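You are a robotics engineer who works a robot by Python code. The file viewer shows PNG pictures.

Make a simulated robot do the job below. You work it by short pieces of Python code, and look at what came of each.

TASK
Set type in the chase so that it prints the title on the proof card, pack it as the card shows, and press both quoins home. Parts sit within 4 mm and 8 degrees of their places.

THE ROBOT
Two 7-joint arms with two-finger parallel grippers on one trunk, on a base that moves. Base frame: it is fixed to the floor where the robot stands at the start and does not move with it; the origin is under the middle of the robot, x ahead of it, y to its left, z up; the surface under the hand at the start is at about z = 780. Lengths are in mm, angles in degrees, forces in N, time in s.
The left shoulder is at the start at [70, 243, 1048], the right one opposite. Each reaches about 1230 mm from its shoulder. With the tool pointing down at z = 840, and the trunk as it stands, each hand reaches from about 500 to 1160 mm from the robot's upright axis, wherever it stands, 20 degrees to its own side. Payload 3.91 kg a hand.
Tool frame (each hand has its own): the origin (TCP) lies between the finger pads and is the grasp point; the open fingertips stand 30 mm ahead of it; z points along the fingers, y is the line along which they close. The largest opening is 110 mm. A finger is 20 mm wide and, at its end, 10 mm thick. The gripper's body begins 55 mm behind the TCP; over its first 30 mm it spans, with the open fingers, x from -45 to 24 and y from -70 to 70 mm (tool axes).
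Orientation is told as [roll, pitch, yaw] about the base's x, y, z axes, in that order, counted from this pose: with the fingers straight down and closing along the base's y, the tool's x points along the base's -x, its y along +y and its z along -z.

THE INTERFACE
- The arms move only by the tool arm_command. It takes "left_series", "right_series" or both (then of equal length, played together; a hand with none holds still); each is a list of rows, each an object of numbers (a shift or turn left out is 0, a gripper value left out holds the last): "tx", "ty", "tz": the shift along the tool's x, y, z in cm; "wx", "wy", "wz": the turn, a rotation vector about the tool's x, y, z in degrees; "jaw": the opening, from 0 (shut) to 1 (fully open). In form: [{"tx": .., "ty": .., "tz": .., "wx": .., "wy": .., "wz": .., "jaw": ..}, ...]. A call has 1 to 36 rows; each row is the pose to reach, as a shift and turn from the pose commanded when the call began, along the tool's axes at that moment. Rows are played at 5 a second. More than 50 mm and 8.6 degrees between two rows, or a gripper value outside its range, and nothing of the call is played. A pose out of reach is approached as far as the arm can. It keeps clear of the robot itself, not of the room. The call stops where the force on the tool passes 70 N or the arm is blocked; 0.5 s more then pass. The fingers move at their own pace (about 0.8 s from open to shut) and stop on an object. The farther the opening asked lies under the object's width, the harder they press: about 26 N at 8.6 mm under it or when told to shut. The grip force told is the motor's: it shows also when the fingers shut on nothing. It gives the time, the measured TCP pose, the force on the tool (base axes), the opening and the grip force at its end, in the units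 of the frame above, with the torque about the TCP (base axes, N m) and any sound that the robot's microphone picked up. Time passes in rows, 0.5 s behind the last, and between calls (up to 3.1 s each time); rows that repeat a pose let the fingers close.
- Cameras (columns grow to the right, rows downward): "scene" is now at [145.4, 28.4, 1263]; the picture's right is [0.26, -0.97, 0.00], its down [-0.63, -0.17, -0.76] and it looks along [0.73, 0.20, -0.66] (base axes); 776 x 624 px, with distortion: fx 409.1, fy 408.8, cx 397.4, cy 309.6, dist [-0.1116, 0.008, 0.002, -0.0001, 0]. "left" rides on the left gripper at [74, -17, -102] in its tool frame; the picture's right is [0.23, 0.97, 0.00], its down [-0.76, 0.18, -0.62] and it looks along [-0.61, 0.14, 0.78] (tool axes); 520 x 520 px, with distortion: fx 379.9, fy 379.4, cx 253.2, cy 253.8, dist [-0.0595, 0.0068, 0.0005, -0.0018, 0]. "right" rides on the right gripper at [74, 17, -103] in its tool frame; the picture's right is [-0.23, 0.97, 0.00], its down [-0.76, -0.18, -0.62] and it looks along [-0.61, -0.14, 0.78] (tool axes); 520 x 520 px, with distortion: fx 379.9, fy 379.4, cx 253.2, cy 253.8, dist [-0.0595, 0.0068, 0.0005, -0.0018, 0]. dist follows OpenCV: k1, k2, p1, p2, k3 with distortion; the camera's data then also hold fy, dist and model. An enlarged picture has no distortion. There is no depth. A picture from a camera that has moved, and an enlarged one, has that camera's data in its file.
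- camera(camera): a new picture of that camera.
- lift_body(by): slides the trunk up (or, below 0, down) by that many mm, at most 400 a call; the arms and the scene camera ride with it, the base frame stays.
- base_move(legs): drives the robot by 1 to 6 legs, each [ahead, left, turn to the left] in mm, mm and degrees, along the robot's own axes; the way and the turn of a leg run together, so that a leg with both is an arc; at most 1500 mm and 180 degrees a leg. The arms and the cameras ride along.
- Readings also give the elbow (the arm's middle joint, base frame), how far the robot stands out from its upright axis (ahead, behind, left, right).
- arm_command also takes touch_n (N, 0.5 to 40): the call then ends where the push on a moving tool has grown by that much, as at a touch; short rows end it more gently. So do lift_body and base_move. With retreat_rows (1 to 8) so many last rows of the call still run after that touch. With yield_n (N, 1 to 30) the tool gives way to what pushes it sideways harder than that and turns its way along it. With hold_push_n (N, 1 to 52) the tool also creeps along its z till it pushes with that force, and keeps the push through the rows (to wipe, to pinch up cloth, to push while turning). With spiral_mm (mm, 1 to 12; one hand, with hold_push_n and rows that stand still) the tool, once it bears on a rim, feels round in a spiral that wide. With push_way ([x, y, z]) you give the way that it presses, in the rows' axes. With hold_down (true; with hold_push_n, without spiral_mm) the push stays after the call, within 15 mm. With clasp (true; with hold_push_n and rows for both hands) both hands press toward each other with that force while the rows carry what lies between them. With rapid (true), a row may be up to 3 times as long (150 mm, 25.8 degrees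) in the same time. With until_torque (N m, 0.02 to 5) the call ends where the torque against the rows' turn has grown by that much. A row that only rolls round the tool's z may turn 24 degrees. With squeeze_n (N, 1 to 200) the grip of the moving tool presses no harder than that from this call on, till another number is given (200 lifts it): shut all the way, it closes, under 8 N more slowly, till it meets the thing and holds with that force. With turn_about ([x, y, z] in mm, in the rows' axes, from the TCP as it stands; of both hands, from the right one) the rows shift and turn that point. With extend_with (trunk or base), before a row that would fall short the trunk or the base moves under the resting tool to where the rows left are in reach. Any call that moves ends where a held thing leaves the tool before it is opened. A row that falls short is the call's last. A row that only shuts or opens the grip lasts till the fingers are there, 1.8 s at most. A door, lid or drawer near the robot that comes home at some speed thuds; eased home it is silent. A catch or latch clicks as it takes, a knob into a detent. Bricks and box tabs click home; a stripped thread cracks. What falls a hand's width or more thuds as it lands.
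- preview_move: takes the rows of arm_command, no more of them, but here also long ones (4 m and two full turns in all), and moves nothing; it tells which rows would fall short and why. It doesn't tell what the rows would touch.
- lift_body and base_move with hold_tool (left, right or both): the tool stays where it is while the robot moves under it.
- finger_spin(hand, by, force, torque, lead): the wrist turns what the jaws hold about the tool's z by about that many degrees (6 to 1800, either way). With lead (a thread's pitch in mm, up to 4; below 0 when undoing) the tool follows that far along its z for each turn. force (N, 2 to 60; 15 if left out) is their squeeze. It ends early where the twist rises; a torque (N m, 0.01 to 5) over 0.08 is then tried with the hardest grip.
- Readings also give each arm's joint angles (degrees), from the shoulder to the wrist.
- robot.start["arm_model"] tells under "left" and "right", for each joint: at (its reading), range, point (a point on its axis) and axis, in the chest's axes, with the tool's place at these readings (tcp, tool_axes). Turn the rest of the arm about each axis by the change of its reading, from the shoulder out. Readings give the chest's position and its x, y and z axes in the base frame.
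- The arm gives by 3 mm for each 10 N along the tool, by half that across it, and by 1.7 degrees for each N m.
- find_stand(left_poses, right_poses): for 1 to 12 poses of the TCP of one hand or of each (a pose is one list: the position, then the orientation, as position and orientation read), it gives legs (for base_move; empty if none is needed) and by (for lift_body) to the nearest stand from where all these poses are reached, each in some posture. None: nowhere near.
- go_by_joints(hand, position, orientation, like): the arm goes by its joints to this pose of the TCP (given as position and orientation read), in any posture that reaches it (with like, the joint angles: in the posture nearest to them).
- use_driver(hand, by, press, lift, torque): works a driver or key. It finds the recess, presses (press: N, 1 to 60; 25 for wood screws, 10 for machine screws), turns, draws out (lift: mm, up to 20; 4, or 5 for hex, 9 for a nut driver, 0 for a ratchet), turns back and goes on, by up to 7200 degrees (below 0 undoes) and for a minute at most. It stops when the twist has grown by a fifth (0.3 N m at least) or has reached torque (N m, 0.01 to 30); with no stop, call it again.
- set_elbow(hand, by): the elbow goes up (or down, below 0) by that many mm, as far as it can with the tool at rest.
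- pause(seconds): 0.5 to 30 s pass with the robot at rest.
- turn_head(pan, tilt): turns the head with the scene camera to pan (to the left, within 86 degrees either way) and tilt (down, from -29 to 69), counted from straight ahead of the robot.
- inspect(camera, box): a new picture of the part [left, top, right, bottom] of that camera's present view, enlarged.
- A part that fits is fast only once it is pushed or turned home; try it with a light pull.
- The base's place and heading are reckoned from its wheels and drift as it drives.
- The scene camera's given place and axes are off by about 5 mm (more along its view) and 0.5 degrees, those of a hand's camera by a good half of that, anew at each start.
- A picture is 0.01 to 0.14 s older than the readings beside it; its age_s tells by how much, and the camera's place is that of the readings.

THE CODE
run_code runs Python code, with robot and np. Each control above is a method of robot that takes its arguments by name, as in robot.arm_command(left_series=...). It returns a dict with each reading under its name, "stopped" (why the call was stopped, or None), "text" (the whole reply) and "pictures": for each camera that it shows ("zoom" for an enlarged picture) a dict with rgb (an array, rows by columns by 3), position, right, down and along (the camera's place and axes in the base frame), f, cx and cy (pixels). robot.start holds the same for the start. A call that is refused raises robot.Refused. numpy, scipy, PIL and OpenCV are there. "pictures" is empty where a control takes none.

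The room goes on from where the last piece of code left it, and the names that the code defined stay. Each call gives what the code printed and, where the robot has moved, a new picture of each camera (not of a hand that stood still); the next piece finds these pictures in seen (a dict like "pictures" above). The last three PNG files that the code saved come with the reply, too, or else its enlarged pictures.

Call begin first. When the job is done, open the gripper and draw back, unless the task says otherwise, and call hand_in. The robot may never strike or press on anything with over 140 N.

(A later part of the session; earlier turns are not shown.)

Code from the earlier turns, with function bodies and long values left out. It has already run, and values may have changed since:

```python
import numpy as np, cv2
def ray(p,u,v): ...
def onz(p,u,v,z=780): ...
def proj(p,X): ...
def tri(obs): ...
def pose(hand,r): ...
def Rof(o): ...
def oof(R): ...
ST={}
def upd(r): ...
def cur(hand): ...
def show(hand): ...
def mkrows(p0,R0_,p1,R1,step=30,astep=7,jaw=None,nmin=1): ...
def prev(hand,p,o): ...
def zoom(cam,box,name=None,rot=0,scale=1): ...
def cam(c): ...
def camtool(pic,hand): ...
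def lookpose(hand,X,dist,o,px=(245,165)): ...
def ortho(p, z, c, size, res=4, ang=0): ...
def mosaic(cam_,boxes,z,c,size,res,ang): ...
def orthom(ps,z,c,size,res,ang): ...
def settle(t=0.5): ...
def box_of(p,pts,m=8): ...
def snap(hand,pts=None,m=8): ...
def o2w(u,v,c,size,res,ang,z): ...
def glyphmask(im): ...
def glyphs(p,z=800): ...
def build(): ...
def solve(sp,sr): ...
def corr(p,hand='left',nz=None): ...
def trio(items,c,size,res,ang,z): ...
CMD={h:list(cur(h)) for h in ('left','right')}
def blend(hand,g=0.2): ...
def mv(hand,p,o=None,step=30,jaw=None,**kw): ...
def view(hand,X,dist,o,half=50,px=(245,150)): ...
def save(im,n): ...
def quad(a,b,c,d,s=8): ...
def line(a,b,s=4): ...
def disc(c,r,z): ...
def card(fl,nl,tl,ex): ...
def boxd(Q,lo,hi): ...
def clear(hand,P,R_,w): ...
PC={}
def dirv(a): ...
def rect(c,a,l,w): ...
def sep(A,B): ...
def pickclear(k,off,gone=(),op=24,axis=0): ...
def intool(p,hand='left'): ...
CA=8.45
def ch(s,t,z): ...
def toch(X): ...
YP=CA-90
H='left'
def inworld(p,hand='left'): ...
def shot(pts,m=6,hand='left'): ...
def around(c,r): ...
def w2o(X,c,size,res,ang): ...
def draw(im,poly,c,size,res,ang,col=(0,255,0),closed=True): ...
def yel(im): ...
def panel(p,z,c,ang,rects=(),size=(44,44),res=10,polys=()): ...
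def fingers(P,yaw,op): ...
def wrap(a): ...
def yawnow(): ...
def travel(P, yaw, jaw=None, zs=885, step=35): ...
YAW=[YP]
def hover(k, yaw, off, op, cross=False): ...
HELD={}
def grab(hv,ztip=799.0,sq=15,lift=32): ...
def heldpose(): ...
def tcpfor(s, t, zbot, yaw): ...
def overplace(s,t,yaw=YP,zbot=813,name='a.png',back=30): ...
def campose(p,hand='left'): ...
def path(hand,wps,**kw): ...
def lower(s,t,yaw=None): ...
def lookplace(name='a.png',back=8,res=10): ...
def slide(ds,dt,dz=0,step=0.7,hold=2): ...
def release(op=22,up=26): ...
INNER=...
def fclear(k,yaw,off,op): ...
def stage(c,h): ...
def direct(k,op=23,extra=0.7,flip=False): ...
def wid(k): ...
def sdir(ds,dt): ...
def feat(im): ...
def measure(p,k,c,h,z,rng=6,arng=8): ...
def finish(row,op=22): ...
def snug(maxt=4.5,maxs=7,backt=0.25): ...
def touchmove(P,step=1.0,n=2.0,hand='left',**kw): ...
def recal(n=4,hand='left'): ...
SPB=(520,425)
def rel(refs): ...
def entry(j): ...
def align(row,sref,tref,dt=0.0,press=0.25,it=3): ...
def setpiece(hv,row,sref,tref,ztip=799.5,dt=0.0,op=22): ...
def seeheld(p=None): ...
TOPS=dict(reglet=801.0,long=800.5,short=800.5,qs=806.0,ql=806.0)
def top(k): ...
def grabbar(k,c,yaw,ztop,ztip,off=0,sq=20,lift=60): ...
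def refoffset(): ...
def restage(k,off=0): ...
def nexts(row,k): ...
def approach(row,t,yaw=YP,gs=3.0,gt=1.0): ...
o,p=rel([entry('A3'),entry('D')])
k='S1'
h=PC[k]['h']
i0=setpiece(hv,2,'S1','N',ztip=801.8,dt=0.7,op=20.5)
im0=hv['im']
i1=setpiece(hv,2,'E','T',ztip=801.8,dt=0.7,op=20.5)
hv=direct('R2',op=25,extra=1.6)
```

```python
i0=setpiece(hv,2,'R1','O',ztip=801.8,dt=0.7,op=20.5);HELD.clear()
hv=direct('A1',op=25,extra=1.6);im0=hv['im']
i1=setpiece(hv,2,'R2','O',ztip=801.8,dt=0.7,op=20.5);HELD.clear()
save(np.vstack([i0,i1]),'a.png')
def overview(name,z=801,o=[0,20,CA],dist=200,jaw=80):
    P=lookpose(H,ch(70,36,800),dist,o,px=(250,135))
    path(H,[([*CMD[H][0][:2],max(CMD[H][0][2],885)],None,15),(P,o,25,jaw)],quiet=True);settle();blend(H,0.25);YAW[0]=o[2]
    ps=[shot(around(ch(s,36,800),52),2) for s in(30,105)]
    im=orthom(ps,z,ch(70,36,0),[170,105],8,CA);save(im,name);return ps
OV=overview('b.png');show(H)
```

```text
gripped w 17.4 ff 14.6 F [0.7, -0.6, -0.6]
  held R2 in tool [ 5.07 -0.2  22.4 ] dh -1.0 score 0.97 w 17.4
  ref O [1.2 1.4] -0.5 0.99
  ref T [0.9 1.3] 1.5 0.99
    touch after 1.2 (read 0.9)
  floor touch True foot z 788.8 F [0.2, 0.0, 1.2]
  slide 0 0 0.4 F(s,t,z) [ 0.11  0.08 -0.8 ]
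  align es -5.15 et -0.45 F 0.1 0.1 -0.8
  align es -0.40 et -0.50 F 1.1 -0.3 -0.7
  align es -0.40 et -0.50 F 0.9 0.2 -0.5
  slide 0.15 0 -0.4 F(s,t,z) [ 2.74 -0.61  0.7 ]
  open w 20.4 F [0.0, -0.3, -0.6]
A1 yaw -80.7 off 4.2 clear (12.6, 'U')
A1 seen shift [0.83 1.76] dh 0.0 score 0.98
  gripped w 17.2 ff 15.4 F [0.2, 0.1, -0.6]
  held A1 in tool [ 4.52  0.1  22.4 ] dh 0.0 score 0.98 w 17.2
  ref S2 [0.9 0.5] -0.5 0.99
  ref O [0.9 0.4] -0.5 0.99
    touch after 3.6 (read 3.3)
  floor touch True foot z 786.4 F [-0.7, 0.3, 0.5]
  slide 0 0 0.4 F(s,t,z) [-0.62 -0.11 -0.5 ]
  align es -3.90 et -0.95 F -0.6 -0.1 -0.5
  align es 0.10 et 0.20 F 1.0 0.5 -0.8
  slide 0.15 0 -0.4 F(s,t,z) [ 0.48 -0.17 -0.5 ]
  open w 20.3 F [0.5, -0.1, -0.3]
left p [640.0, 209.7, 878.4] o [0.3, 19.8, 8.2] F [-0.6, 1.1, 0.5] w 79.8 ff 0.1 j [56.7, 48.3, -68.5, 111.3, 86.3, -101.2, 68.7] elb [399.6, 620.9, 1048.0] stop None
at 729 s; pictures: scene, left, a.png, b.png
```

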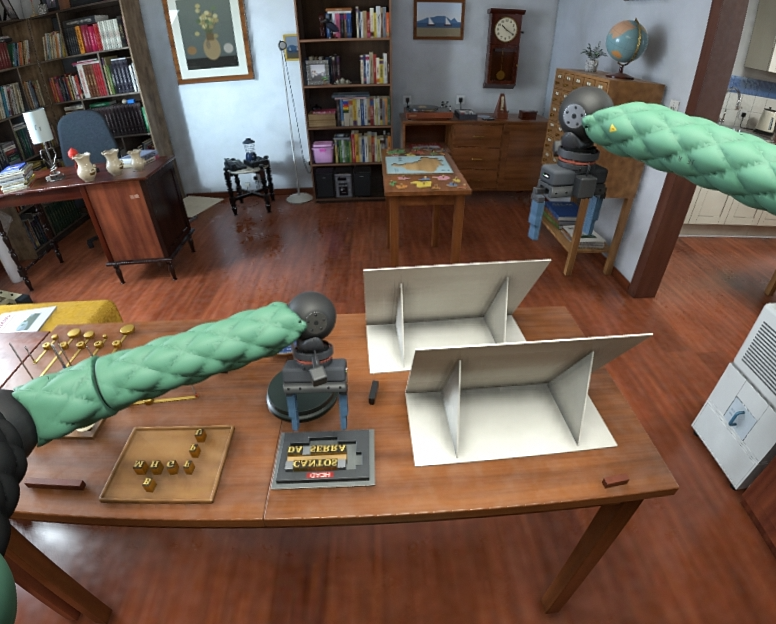

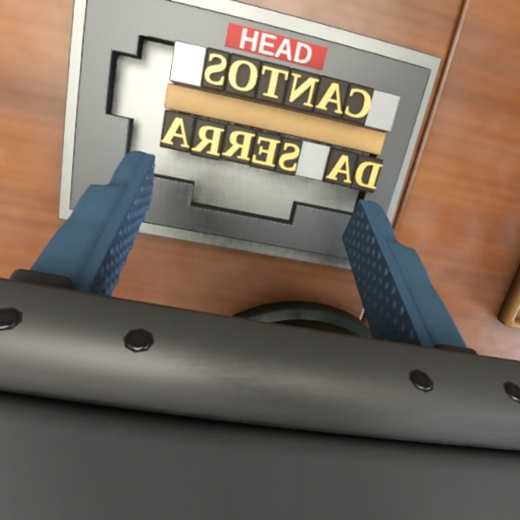

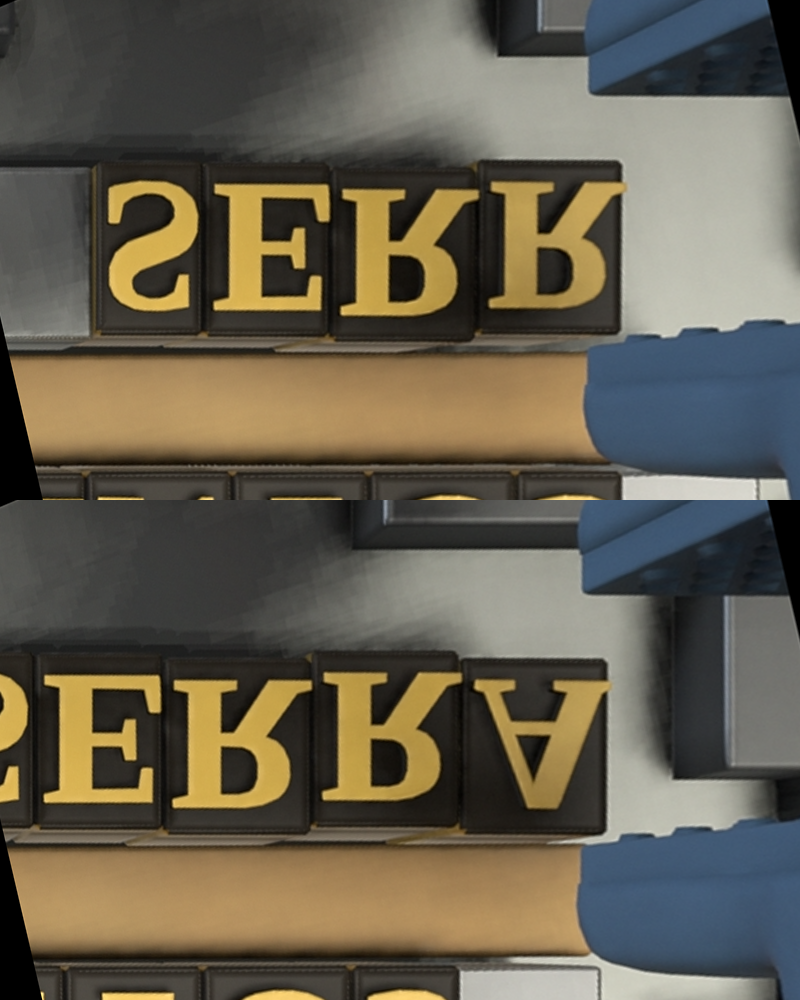

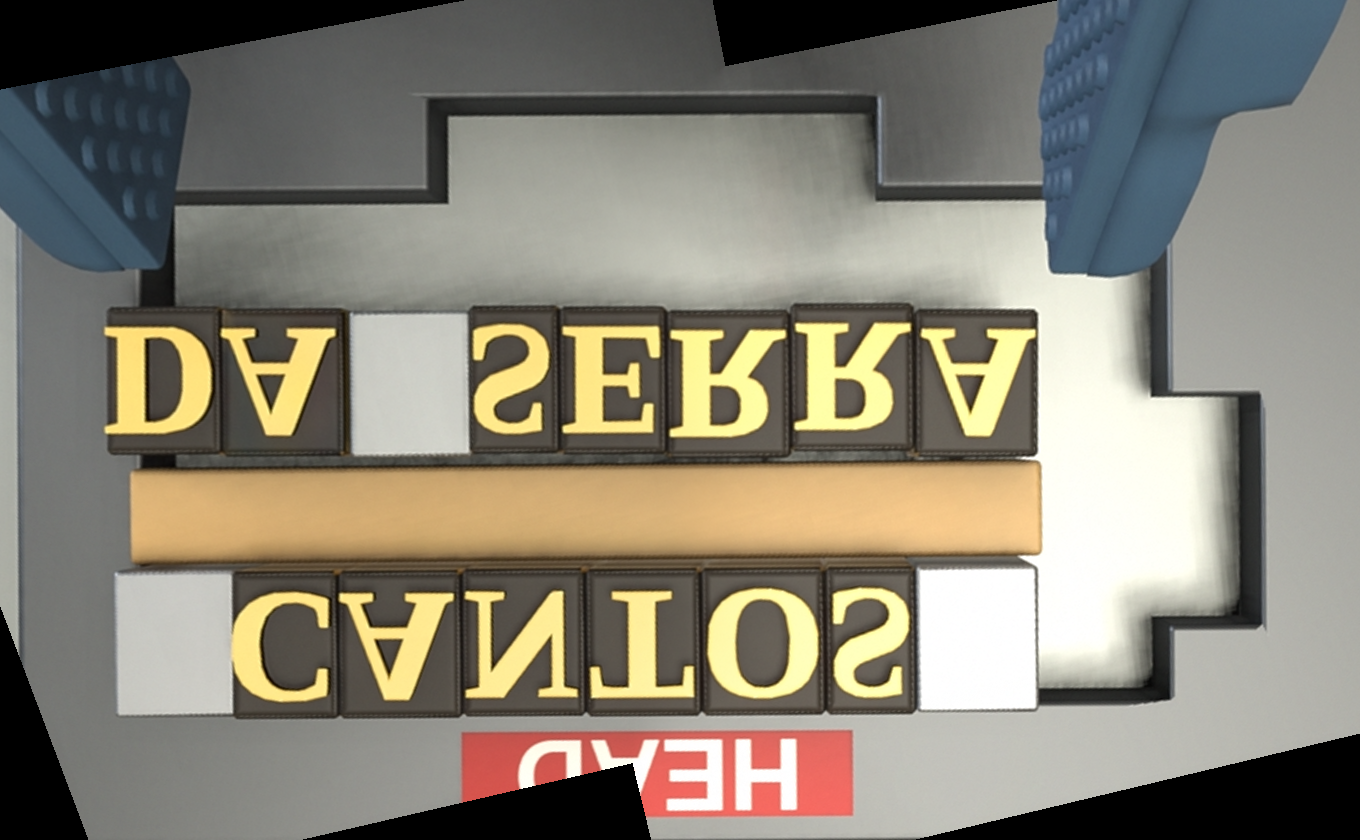

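```python
mv(H,ch(29,64,870),[0,0,CA],jaw=19.5,quiet=True);YAW[0]=CA
for s in (29,83):
    mv(H,ch(s,64,846),[0,0,CA],quiet=True,step=15);recal(2)
    p=shot(around(ch(s+8,39,809),30),2)
    j='A3' if s<50 else 'R1';r_,_,sj=entry(j)
    c2,h2,sc=measure(p,j,ch(sj,39,809.4),CA+180,809.4,rng=6,arng=3);d=(toch(c2)-[sj,39,0])[:2];print(j,d,sc)
    assert sc>0.8
    tf=39+d[1]+9+10   # hand's t when the finger sides meet the type
    mv(H,ch(s+d[0],tf+3.5,846),None,quiet=True,g=0)
    assert not touchmove(ch(s+d[0],tf+3.5,829.8),3,3)
    touchmove(ch(s+d[0],tf-4,829.8),0.5,2.5);print(toch(CMD[H][0])[1]-tf,ST[H+'_force'])
    slide(0,3,0,step=1,hold=0)
    mv(H,CMD[H][0]+[0,0,18],None,step=6,quiet=True)
OV=overview('b.png',jaw=105)
```

```text
recal [-0.06 -1.11 -0.03] [0.43 0.42 0.1 ]
A3 [0.5 1.2] 0.9925891757011414
    touch after 6.3 (read 4.6)
-2.799999999999997 [0.8, 0.0, 0.4]
  slide 0 3 0 F(s,t,z) [-0.38  0.16 -0.2 ]
  recal [1.22 0.1  0.6 ] [0.13 0.51 0.38]
R1 [0.7 1. ] 0.9925761222839355
    touch after 4.8 (read 4.5)
-1.2999999999999616 [0.1, -0.1, -0.9]
  slide 0 3 0 F(s,t,z) [1.36 1.01 0.4 ]
at 752 s; pictures: scene, left, b.png
```

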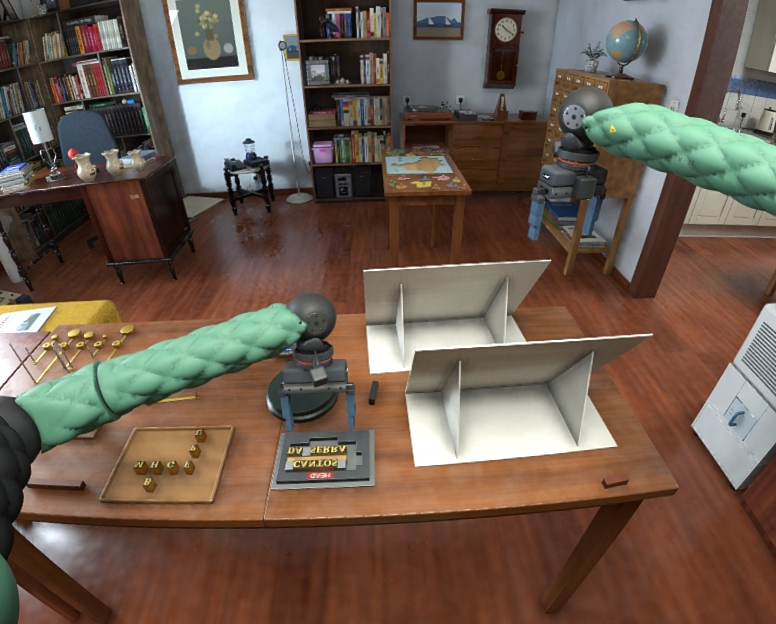

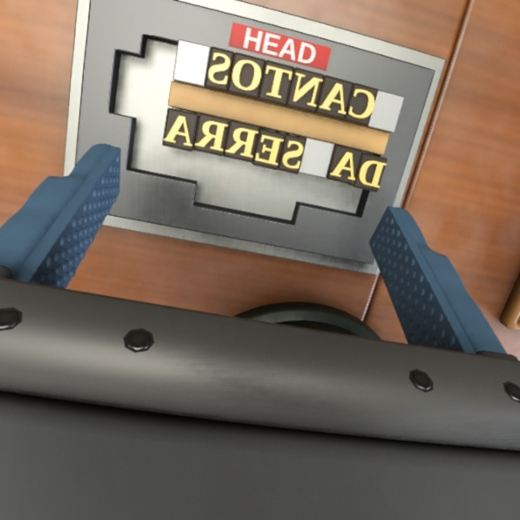

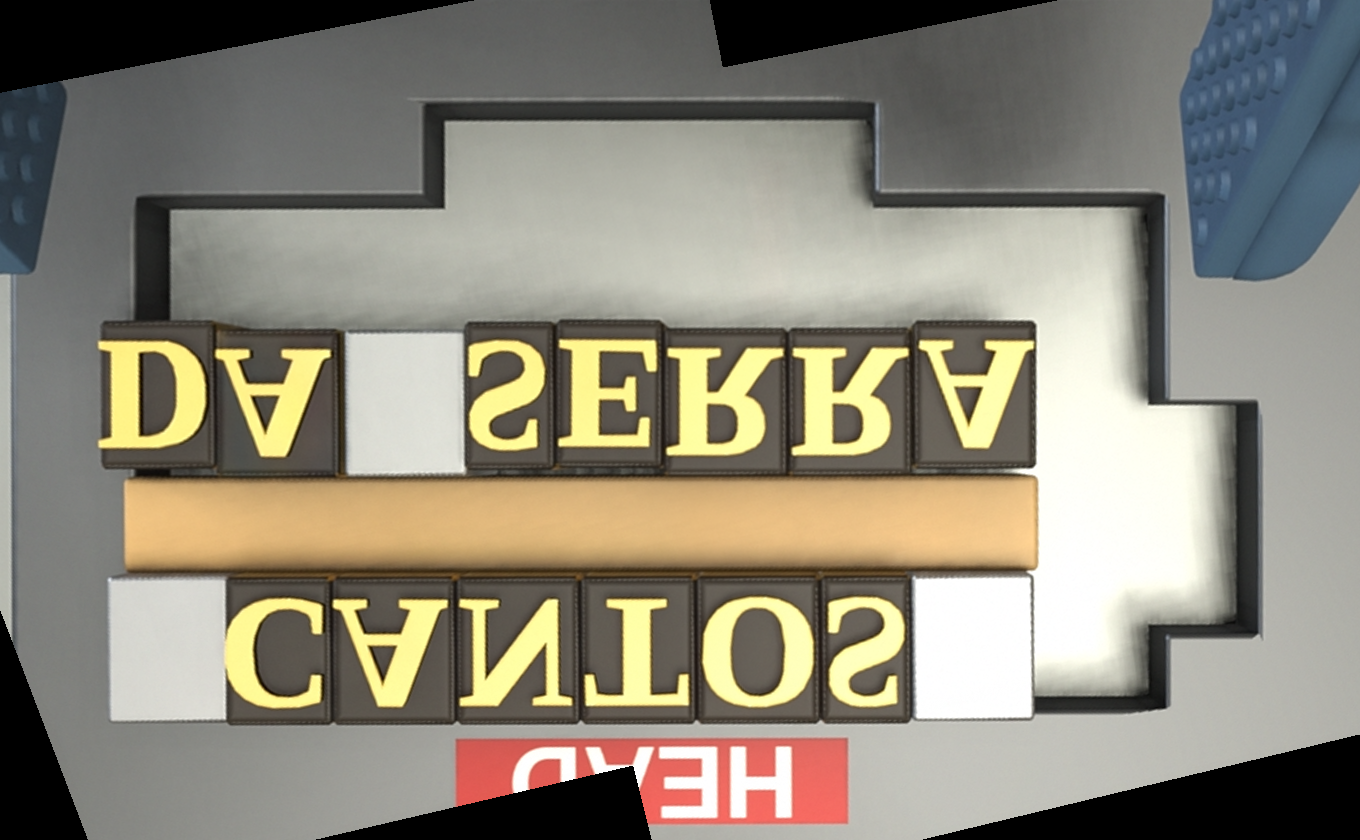

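```python
LSc=np.array([478,659.2,796])+65*dirv(98.4);LSa=8.4
o=[0,20,CA]
mv(H,[600,300,920],[0,10,CA],quiet=True)
P=lookpose(H,LSc,215,o,px=(250,135));print(P)
path(H,[([520,560,930],o,30),(P,o,25)],quiet=True);recal(4);show(H)
ps=[shot(around(LSc+s*dirv(98.4),42),2) for s in(-40,40)]
im=orthom(ps,796,LSc,[160,40],9,LSa);draw(im,rect(LSc,LSa,13.5,130.5),LSc,[160,40],9,LSa);save(im,'a.png')
```

```text
[500.05 729.   889.22]
  recal [ 0.44  0.04 -0.42] [0.45 0.79 0.68]
left p [500.3, 729.2, 890.0] o [0.2, 20.0, 8.4] F [-0.3, -0.2, 0.6] w 105.5 ff 0.0 j [42.6, 92.3, -63.3, 101.8, 93.4, -88.0, 17.7] elb [91.9, 786.3, 1252.3] stop None
at 761 s; pictures: scene, left, a.png
```

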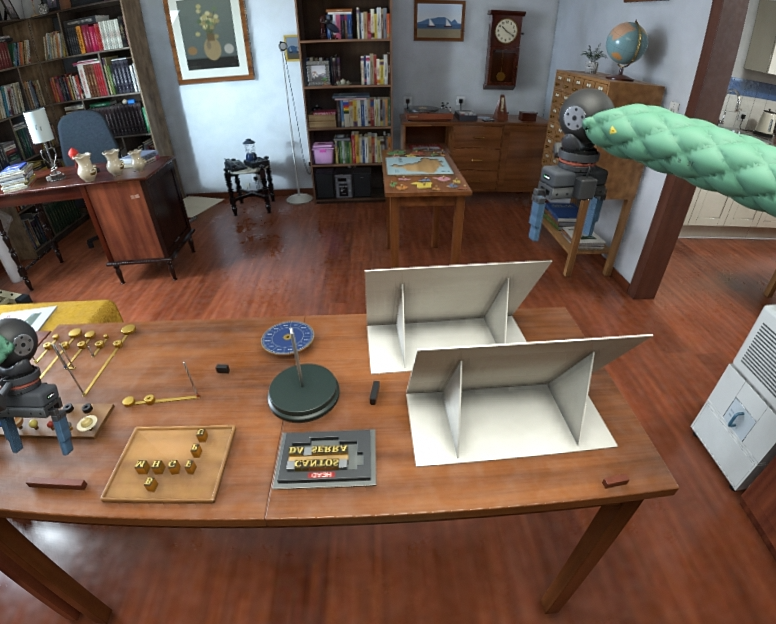

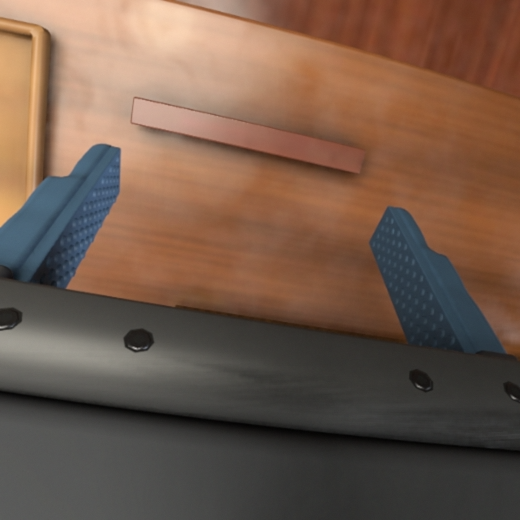

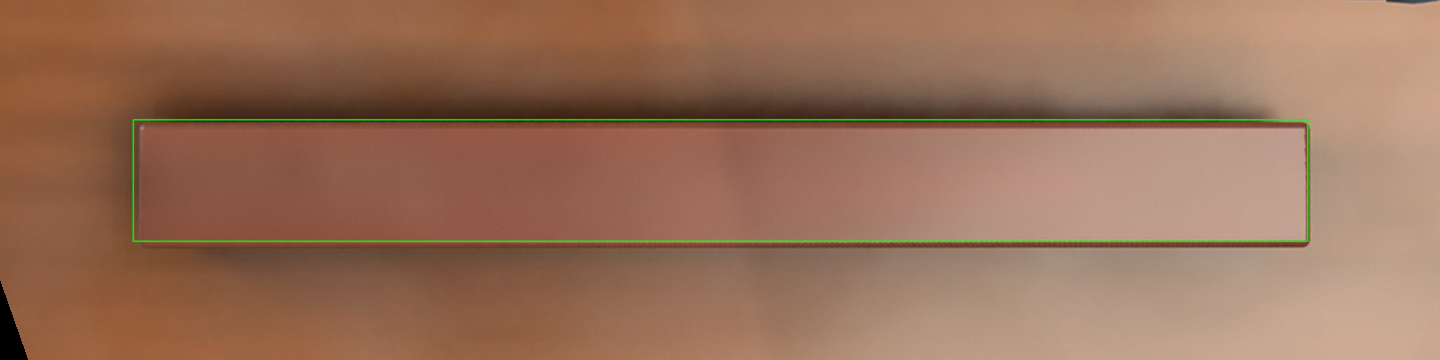

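```python
LSe=LSc-65.5*dirv(98.4)-0.55*dirv(8.4);print(LSe)
mv(H,[500,700,900],[0,0,CA],jaw=26,quiet=True);YAW[0]=CA
g=LSe+4.8*dirv(98.4)
travel([g[0],g[1],838],LSa-90,jaw=26);recal(4)
p=shot(around(LSe+15*dirv(98.4),36),2)
save(panel(p,796.5,LSe+15*dirv(98.4),LSa,[rect(LSe+65*dirv(98.4),LSa,13.8,130)]+fingers(g,LSa-90,26),size=(90,60),res=10),'a.png');show(H)
```

```text
[477.53 658.63 796.  ]
  recal [-0.21 -0.4  -0.24] [0.46 0.7  0.49]
left p [476.3, 664.0, 838.6] o [-0.2, -0.2, -81.6] F [0.0, -0.5, -0.4] w 26.1 ff 0.0 j [44.3, 97.3, -74.9, 115.4, 81.0, -60.0, -60.4] elb [54.6, 780.6, 1287.0] stop None
at 769 s; pictures: scene, left, a.png
```

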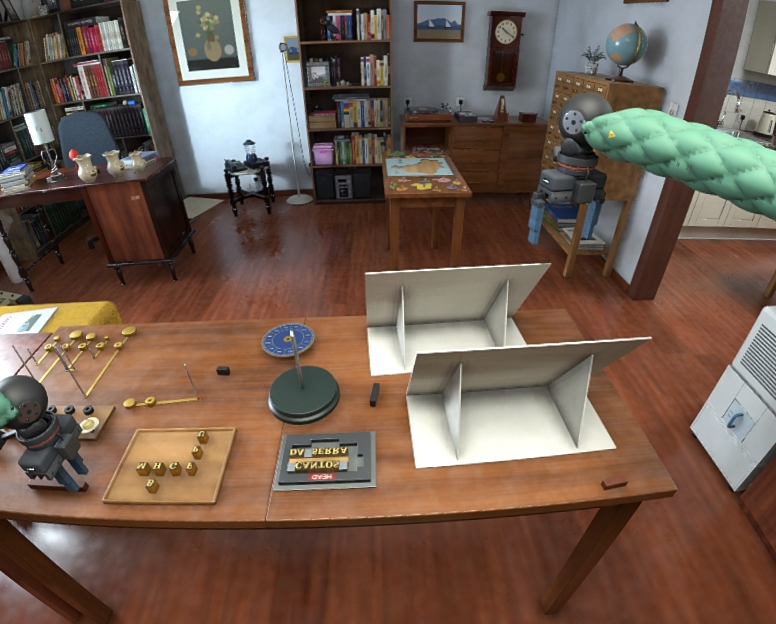

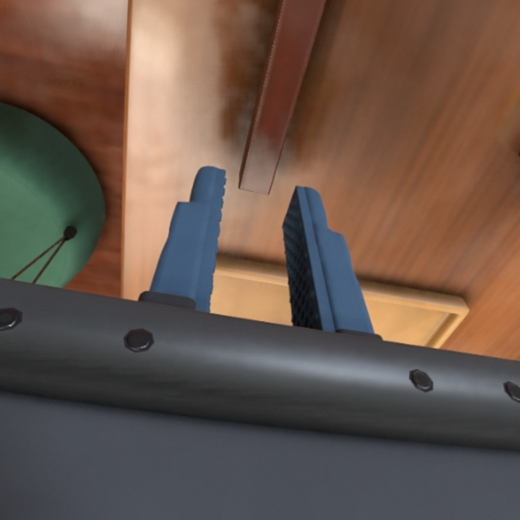

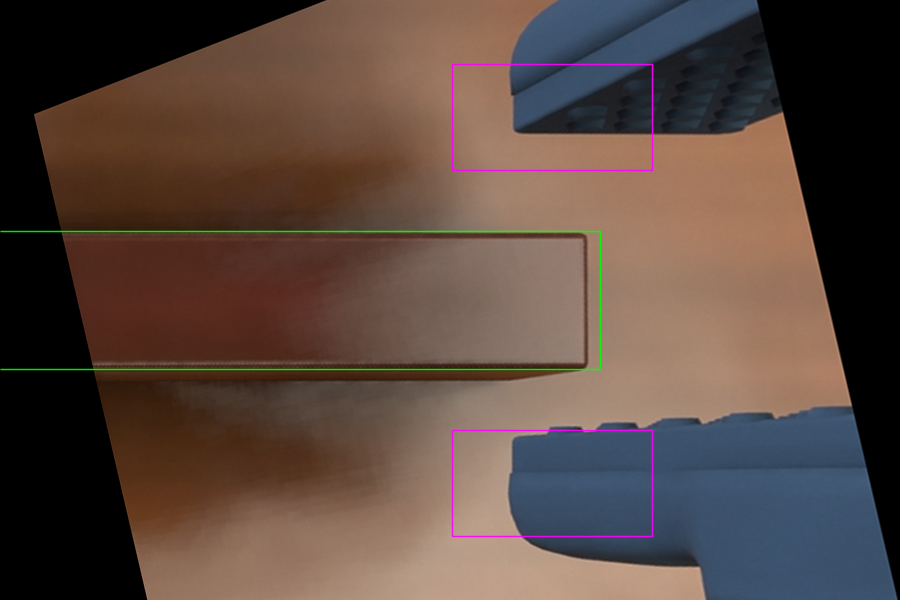

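```python
g=g+1.0*dirv(98.4)
mv(H,[g[0],g[1],838],[0,0,LSa-90],quiet=True,g=0)
assert not touchmove([g[0],g[1],816],4,4)
touchmove([g[0],g[1],806],0.7,2.5);zt=CMD[H][0][2]-30;print('table',zt)
mv(H,[g[0],g[1],zt+30+9.3],None,step=3,quiet=True,g=0,hold=1)
p=shot(around(LSe+15*dirv(98.4),36),2)
i0=panel(p,zt+15.4,LSe+15*dirv(98.4),LSa,[rect(LSe+65*dirv(98.4),LSa,13.8,130)]+fingers(g,LSa-90,26),size=(90,50),res=10)
path(H,[(CMD[H][0],None,4,0)],hold=5,squeeze_n=200,quiet=True,g=0);show(H)
P=CMD[H][0].copy()
path(H,[(P+[0,0,8],None,3),(P+[0,0,30],None,8)],quiet=True,g=0);settle(1);show(H)
p=shot(around(LSe+15*dirv(98.4)+[0,0,30],36),2)
i1=panel(p,zt+45.4,LSe+15*dirv(98.4),LSa,[rect(LSe+65*dirv(98.4),LSa,13.8,130)],size=(90,50),res=10)
save(np.vstack([i0,i1]),'a.png')
zoom('scene',[0,420,130,510],'b.png')
```

```text
touch after 7.1 (read 6.0)
table 778.9333333333333
left p [477.5, 665.0, 819.1] o [-0.3, -0.2, -81.6] F [0.0, -0.2, 0.3] w 13.0 ff 25.7 j [43.0, 96.2, -75.3, 114.3, 80.1, -58.6, -60.2] elb [62.7, 783.3, 1282.5] stop None
left p [476.1, 663.8, 849.7] o [-0.2, -0.2, -81.6] F [-0.3, -0.4, 0.2] w 0.1 ff 18.7 j [43.8, 97.9, -73.6, 115.7, 81.9, -60.7, -60.9] elb [50.3, 784.0, 1289.8] stop None
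at 780 s; pictures: scene, left, a.png, b.png
```

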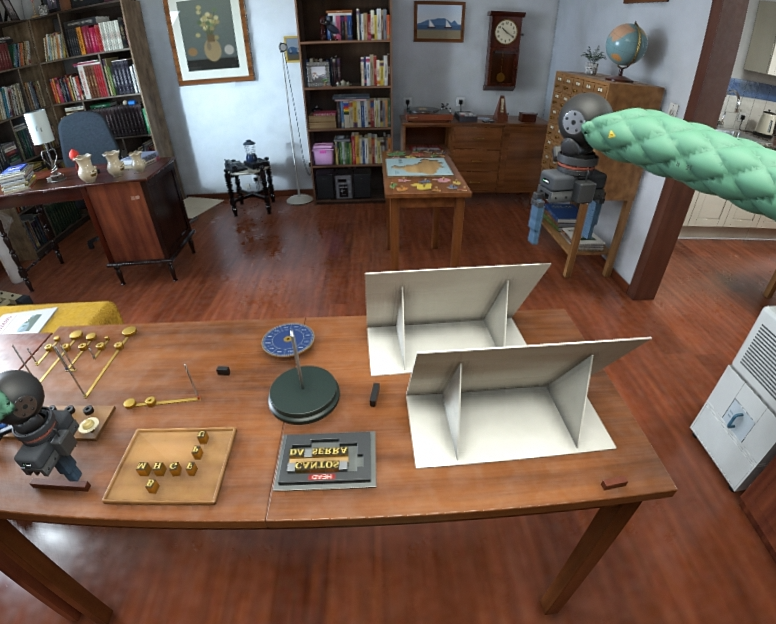

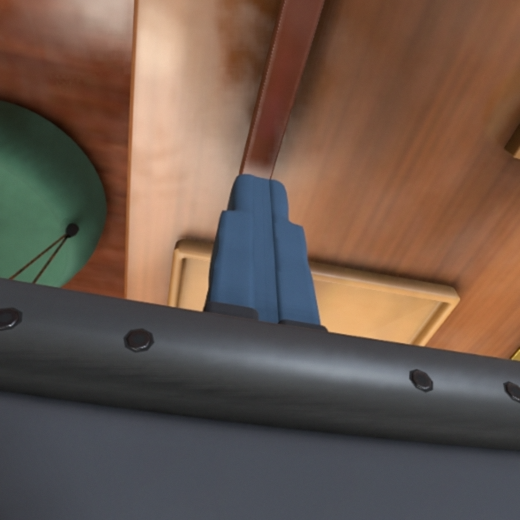

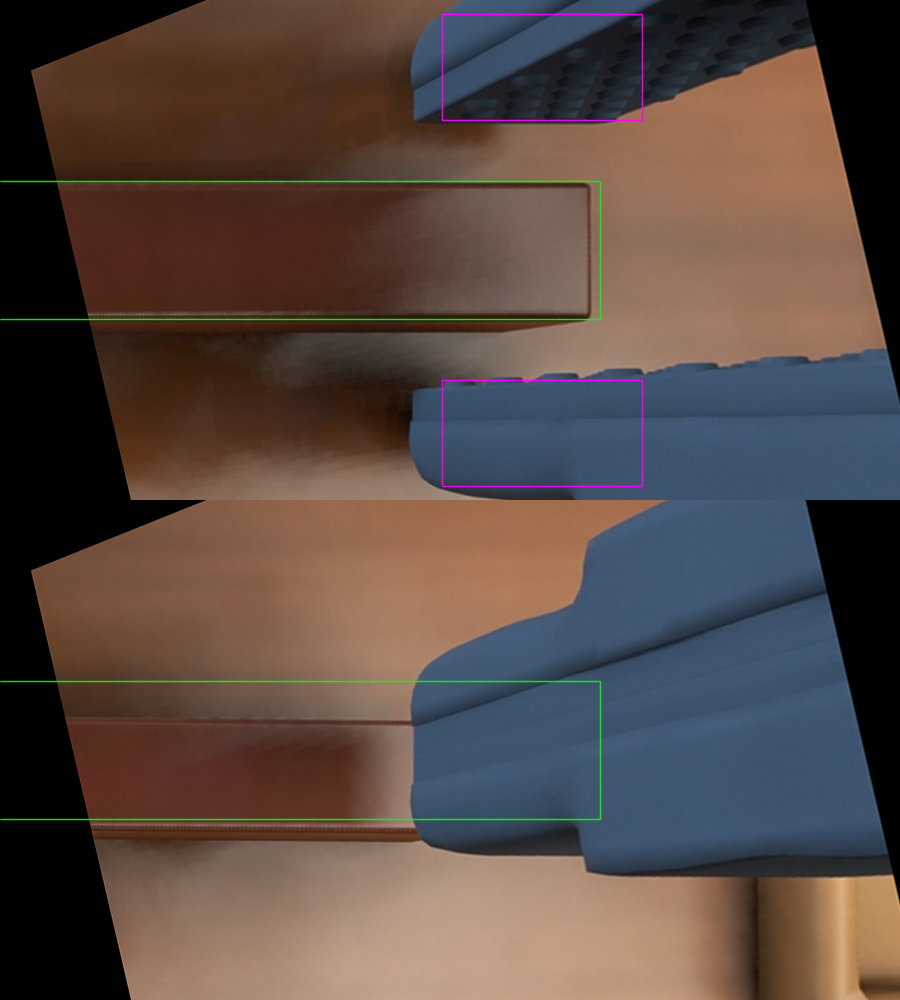

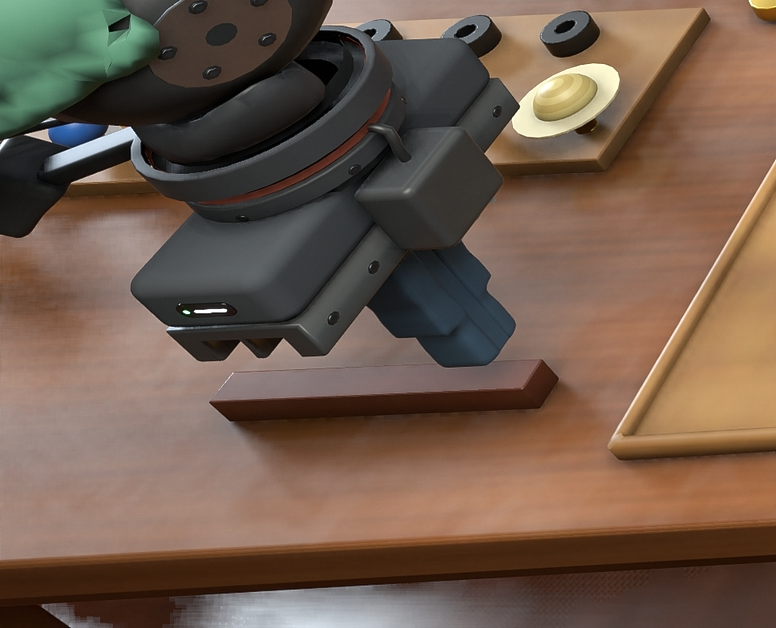

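```python
mv(H,CMD[H][0],None,jaw=26,hold=3,quiet=True)
mv(H,CMD[H][0]-[0,0,12],None,quiet=True,hold=1,g=0)
p=shot(around(LSe+15*dirv(98.4),40),2)
i0=panel(p,zt+15.4,LSe+15*dirv(98.4),LSa,[rect(LSe+65*dirv(98.4),LSa,13.8,130)]+fingers(g,LSa-90,26),size=(90,50),res=10);save(i0,'a.png')
```

```text
at 782 s; pictures: scene, left, a.png
```

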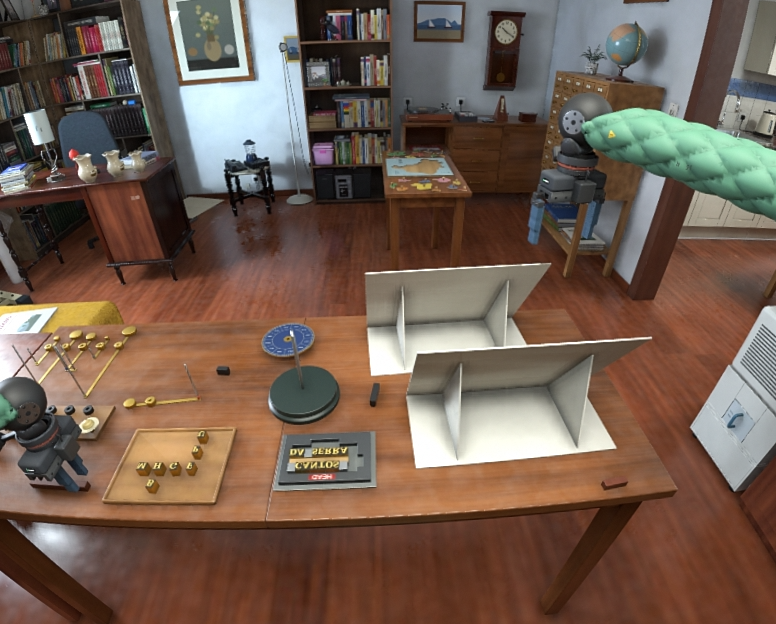

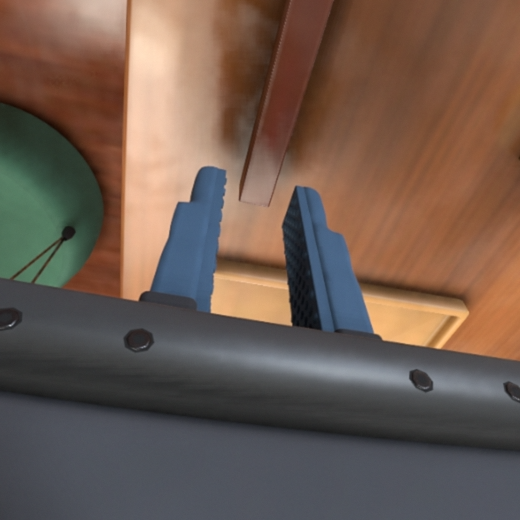

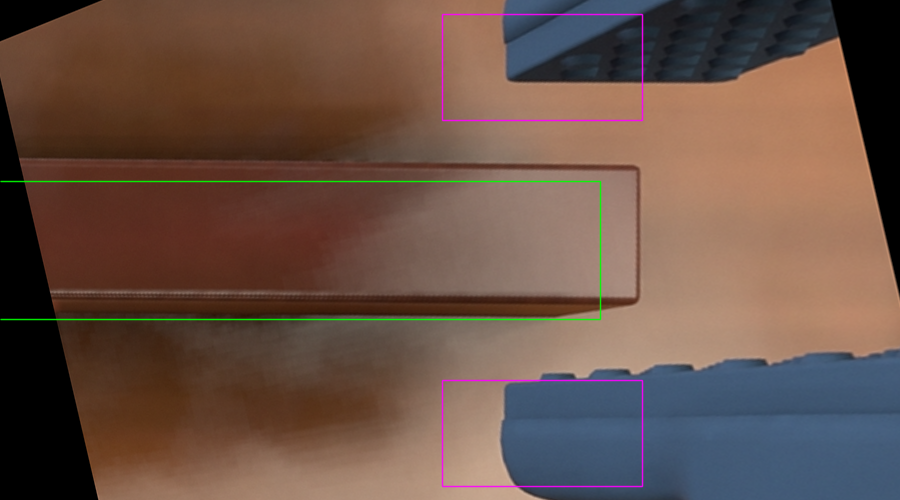

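```python
LSe=LSe-4.0*dirv(98.4)+1.6*dirv(8.4);LSa=7.7
g=LSe+5.0*dirv(LSa+90)
mv(H,[g[0],g[1],CMD[H][0][2]],[0,0,LSa-90],quiet=True,g=0,hold=1);YAW[0]=LSa-90
assert not touchmove([g[0],g[1],zt+30+3],3,4)
path(H,[(CMD[H][0],None,4,0)],hold=5,quiet=True,g=0);settle(2);show(H);print(ST[H+'_moment'])
za=zoom('scene',[10,460,110,510])
P=CMD[H][0].copy()
path(H,[(P+[0,0,6],None,2)],quiet=True,g=0);zb=zoom('scene',[10,460,110,510]);settle(4);show(H);print(ST[H+'_moment'])
zc=zoom('scene',[10,460,110,510])
save(np.vstack([q['rgb'][130:470] for q in(za,zb,zc)]),'a.png')
```

```text
left p [479.0, 660.0, 812.0] o [0.0, 0.2, -82.3] F [-0.9, -0.3, 0.1] w 13.0 ff 26.4 j [41.9, 95.6, -74.7, 114.3, 78.9, -58.2, -59.6] elb [66.2, 785.6, 1278.0] stop None
[0.0, -0.04, 0.0]
left p [479.8, 659.8, 819.8] o [0.0, 0.2, -82.3] F [0.9, -0.4, -0.2] w 13.0 ff 26.4 j [42.1, 95.9, -74.4, 114.6, 79.3, -58.6, -59.8] elb [62.3, 783.7, 1277.1] stop None
[0.01, -0.03, -0.03]
at 793 s; pictures: scene, left, a.png
```

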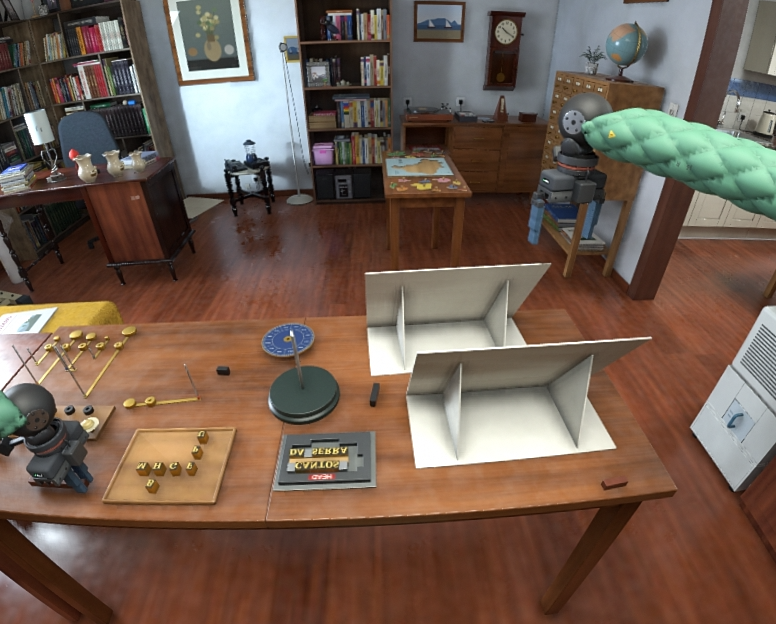

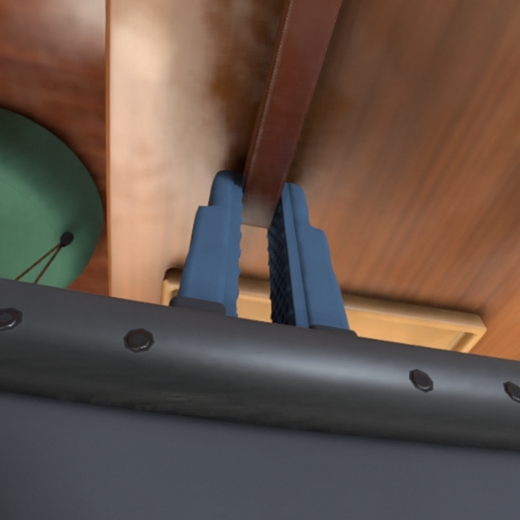

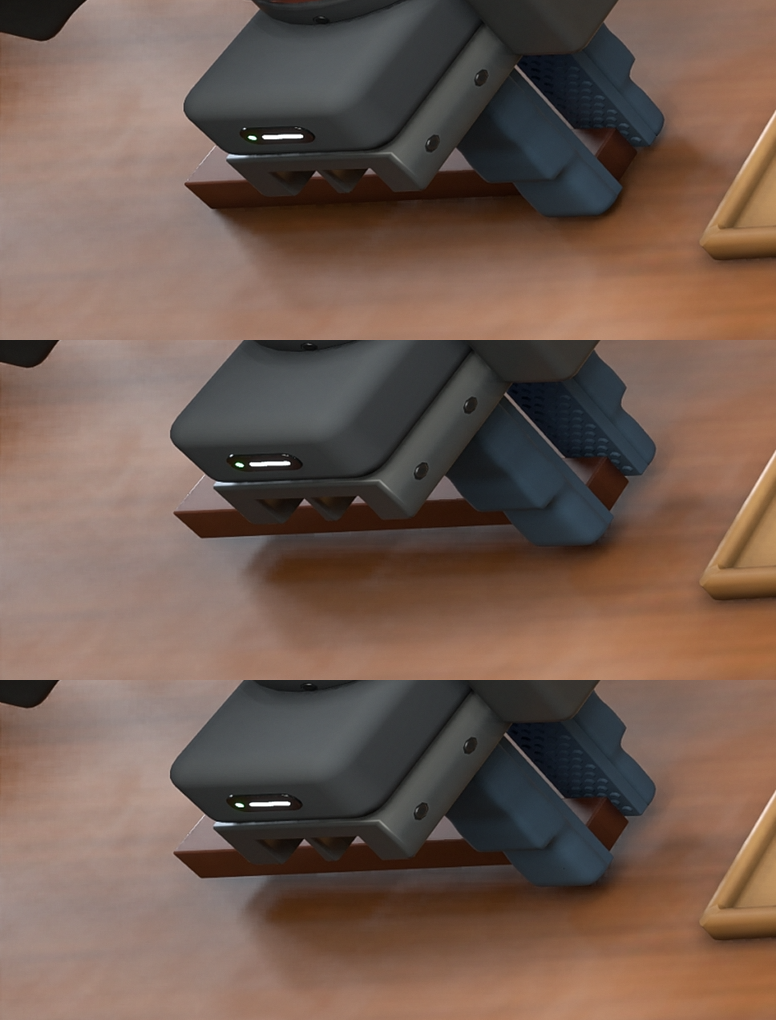

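```python
HELD.clear();HELD.update(k='long',dz=30-12.4,off=60,dh=90,ox=60.0,oy=0.2);TOPS['long']=801.4
P=CMD[H][0].copy()
path(H,[([P[0],P[1],875],None,8)],quiet=True);print(ST[H+'_grip_width'])
Pt=tcpfor(65.9,57.4,816,YP);print(toch(Pt))
path(H,[([Pt[0],Pt[1],875],[0,0,YP],18)],quiet=True);YAW[0]=YP;print(ST[H+'_grip_width'])
path(H,[(Pt,None,6)],quiet=True);recal(2)
def longview(name):
    c,h=heldpose();cc=c+30*dirv(CA-90)
    p=shot(around(cc,52),2)
    ims=[panel(p,c[2],cc,CA,[rect(c,CA,13.8,130)],size=(110,56),res=10),panel(p,797.2,cc,CA,[],size=(110,56),res=10,polys=[INNER])]
    save(np.vstack(ims),name);print('stick at',toch(c))
    for j in ('R1','R2','E'):
        r_,_,sj=entry(j);c2,h2,sc=measure(p,j,ch(sj,39,809.4),CA+180,809.4,rng=5,arng=3);print(j,(toch(c2)-[sj,39,0])[:2],round(sc,2))
    return p
p=longview('a.png')
zoom('scene',[275,405,375,485],'b.png')
```

```text
13.0
[125.9  57.2 849. ]
13.0
  recal [ 0.41 -0.47  1.01] [0.7  0.92 0.35]
stick at [ 66.49  58.   832.69]
R1 [0.8 0.5] 0.98
R2 [1.4 0.5] 0.98
E [1.3 1.5] 0.7
at 805 s; pictures: scene, left, a.png, b.png
```

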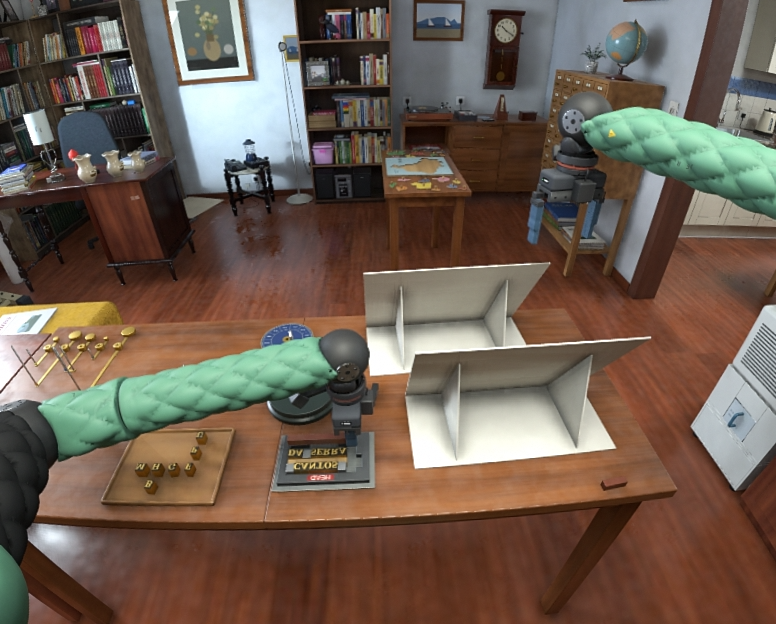

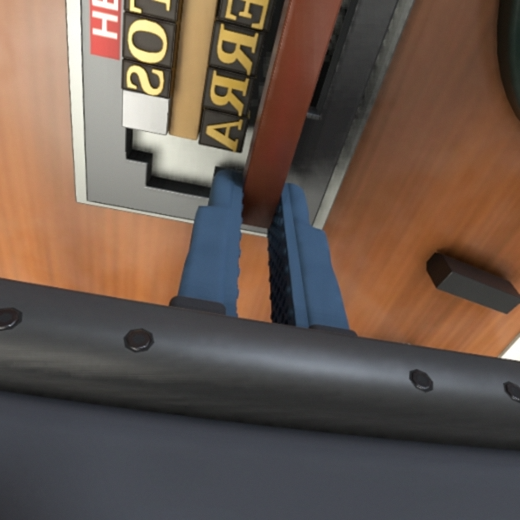

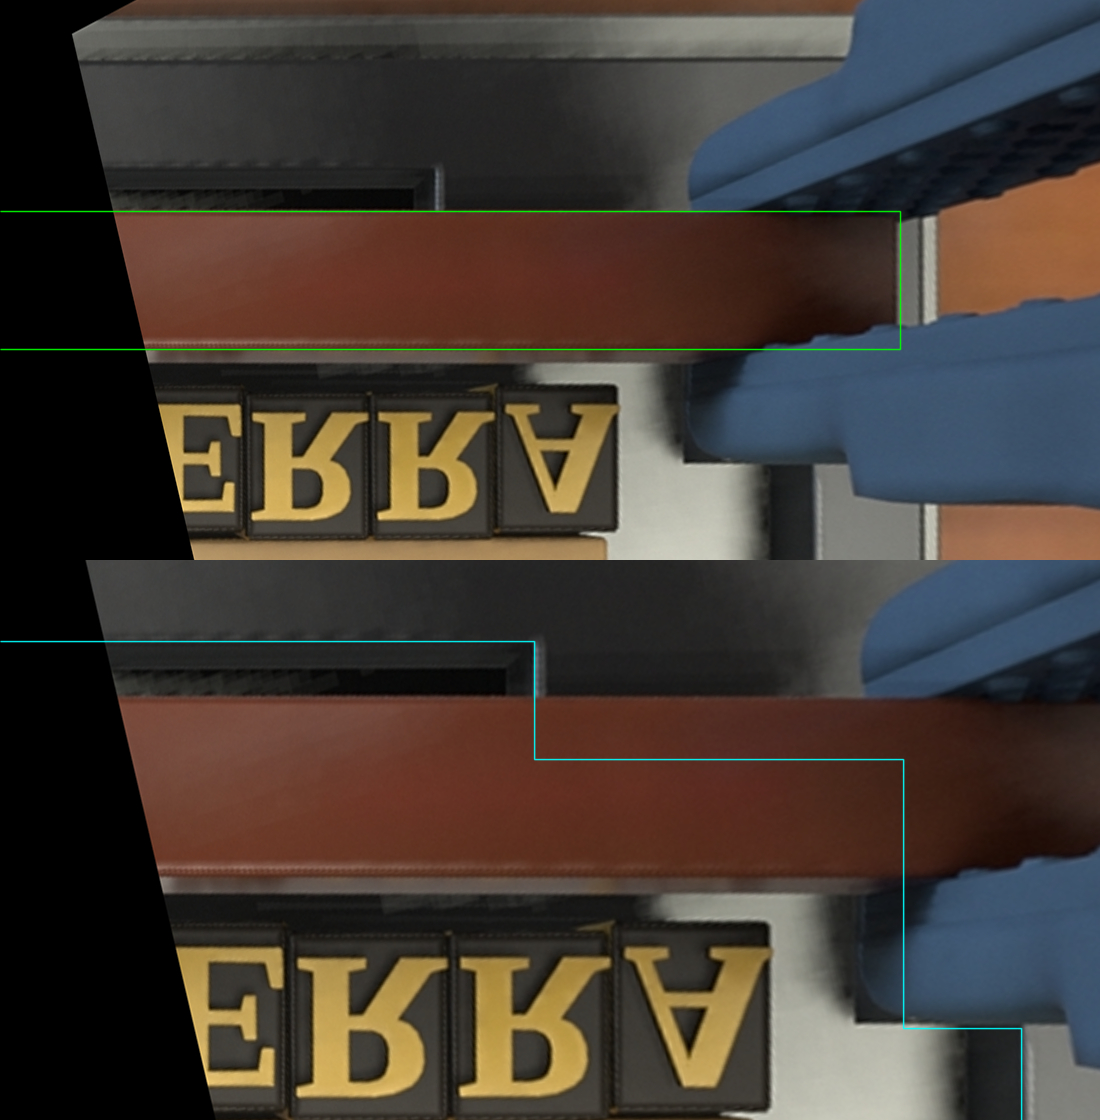

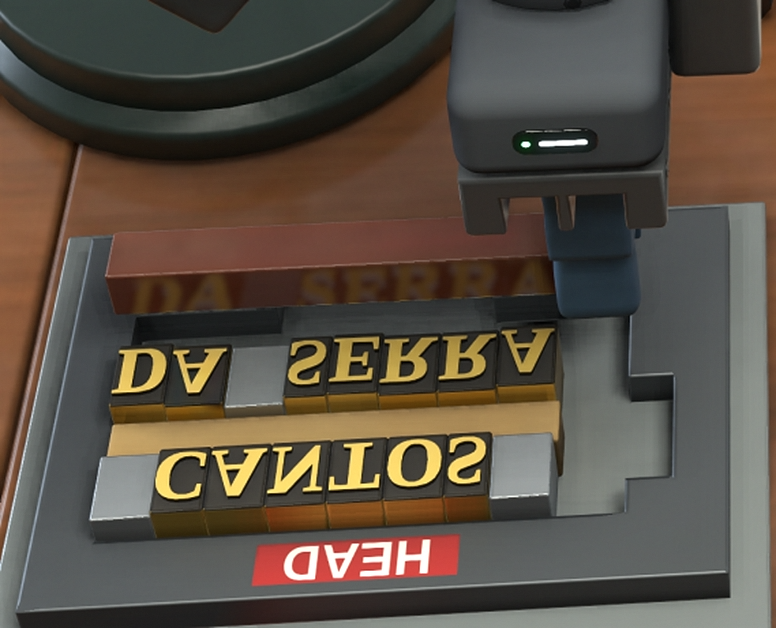

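```python
assert not touchmove(tcpfor(66.2,58.0,800.5,YP),2,2.5)
p=longview('a.png')
zoom('scene',[275,405,375,485],'b.png');print(ST[H+'_force'],ST[H+'_moment'])
```

```text
stick at [ 66.19  58.02 815.94]
R1 [1.3 0.9] 0.98
R2 [1.9 0.9] 0.98
E [1.5 1.8] 0.93
[-0.3, 0.4, -0.6] [-0.02, -0.01, 0.02]
at 807 s; pictures: scene, left, a.png, b.png
```

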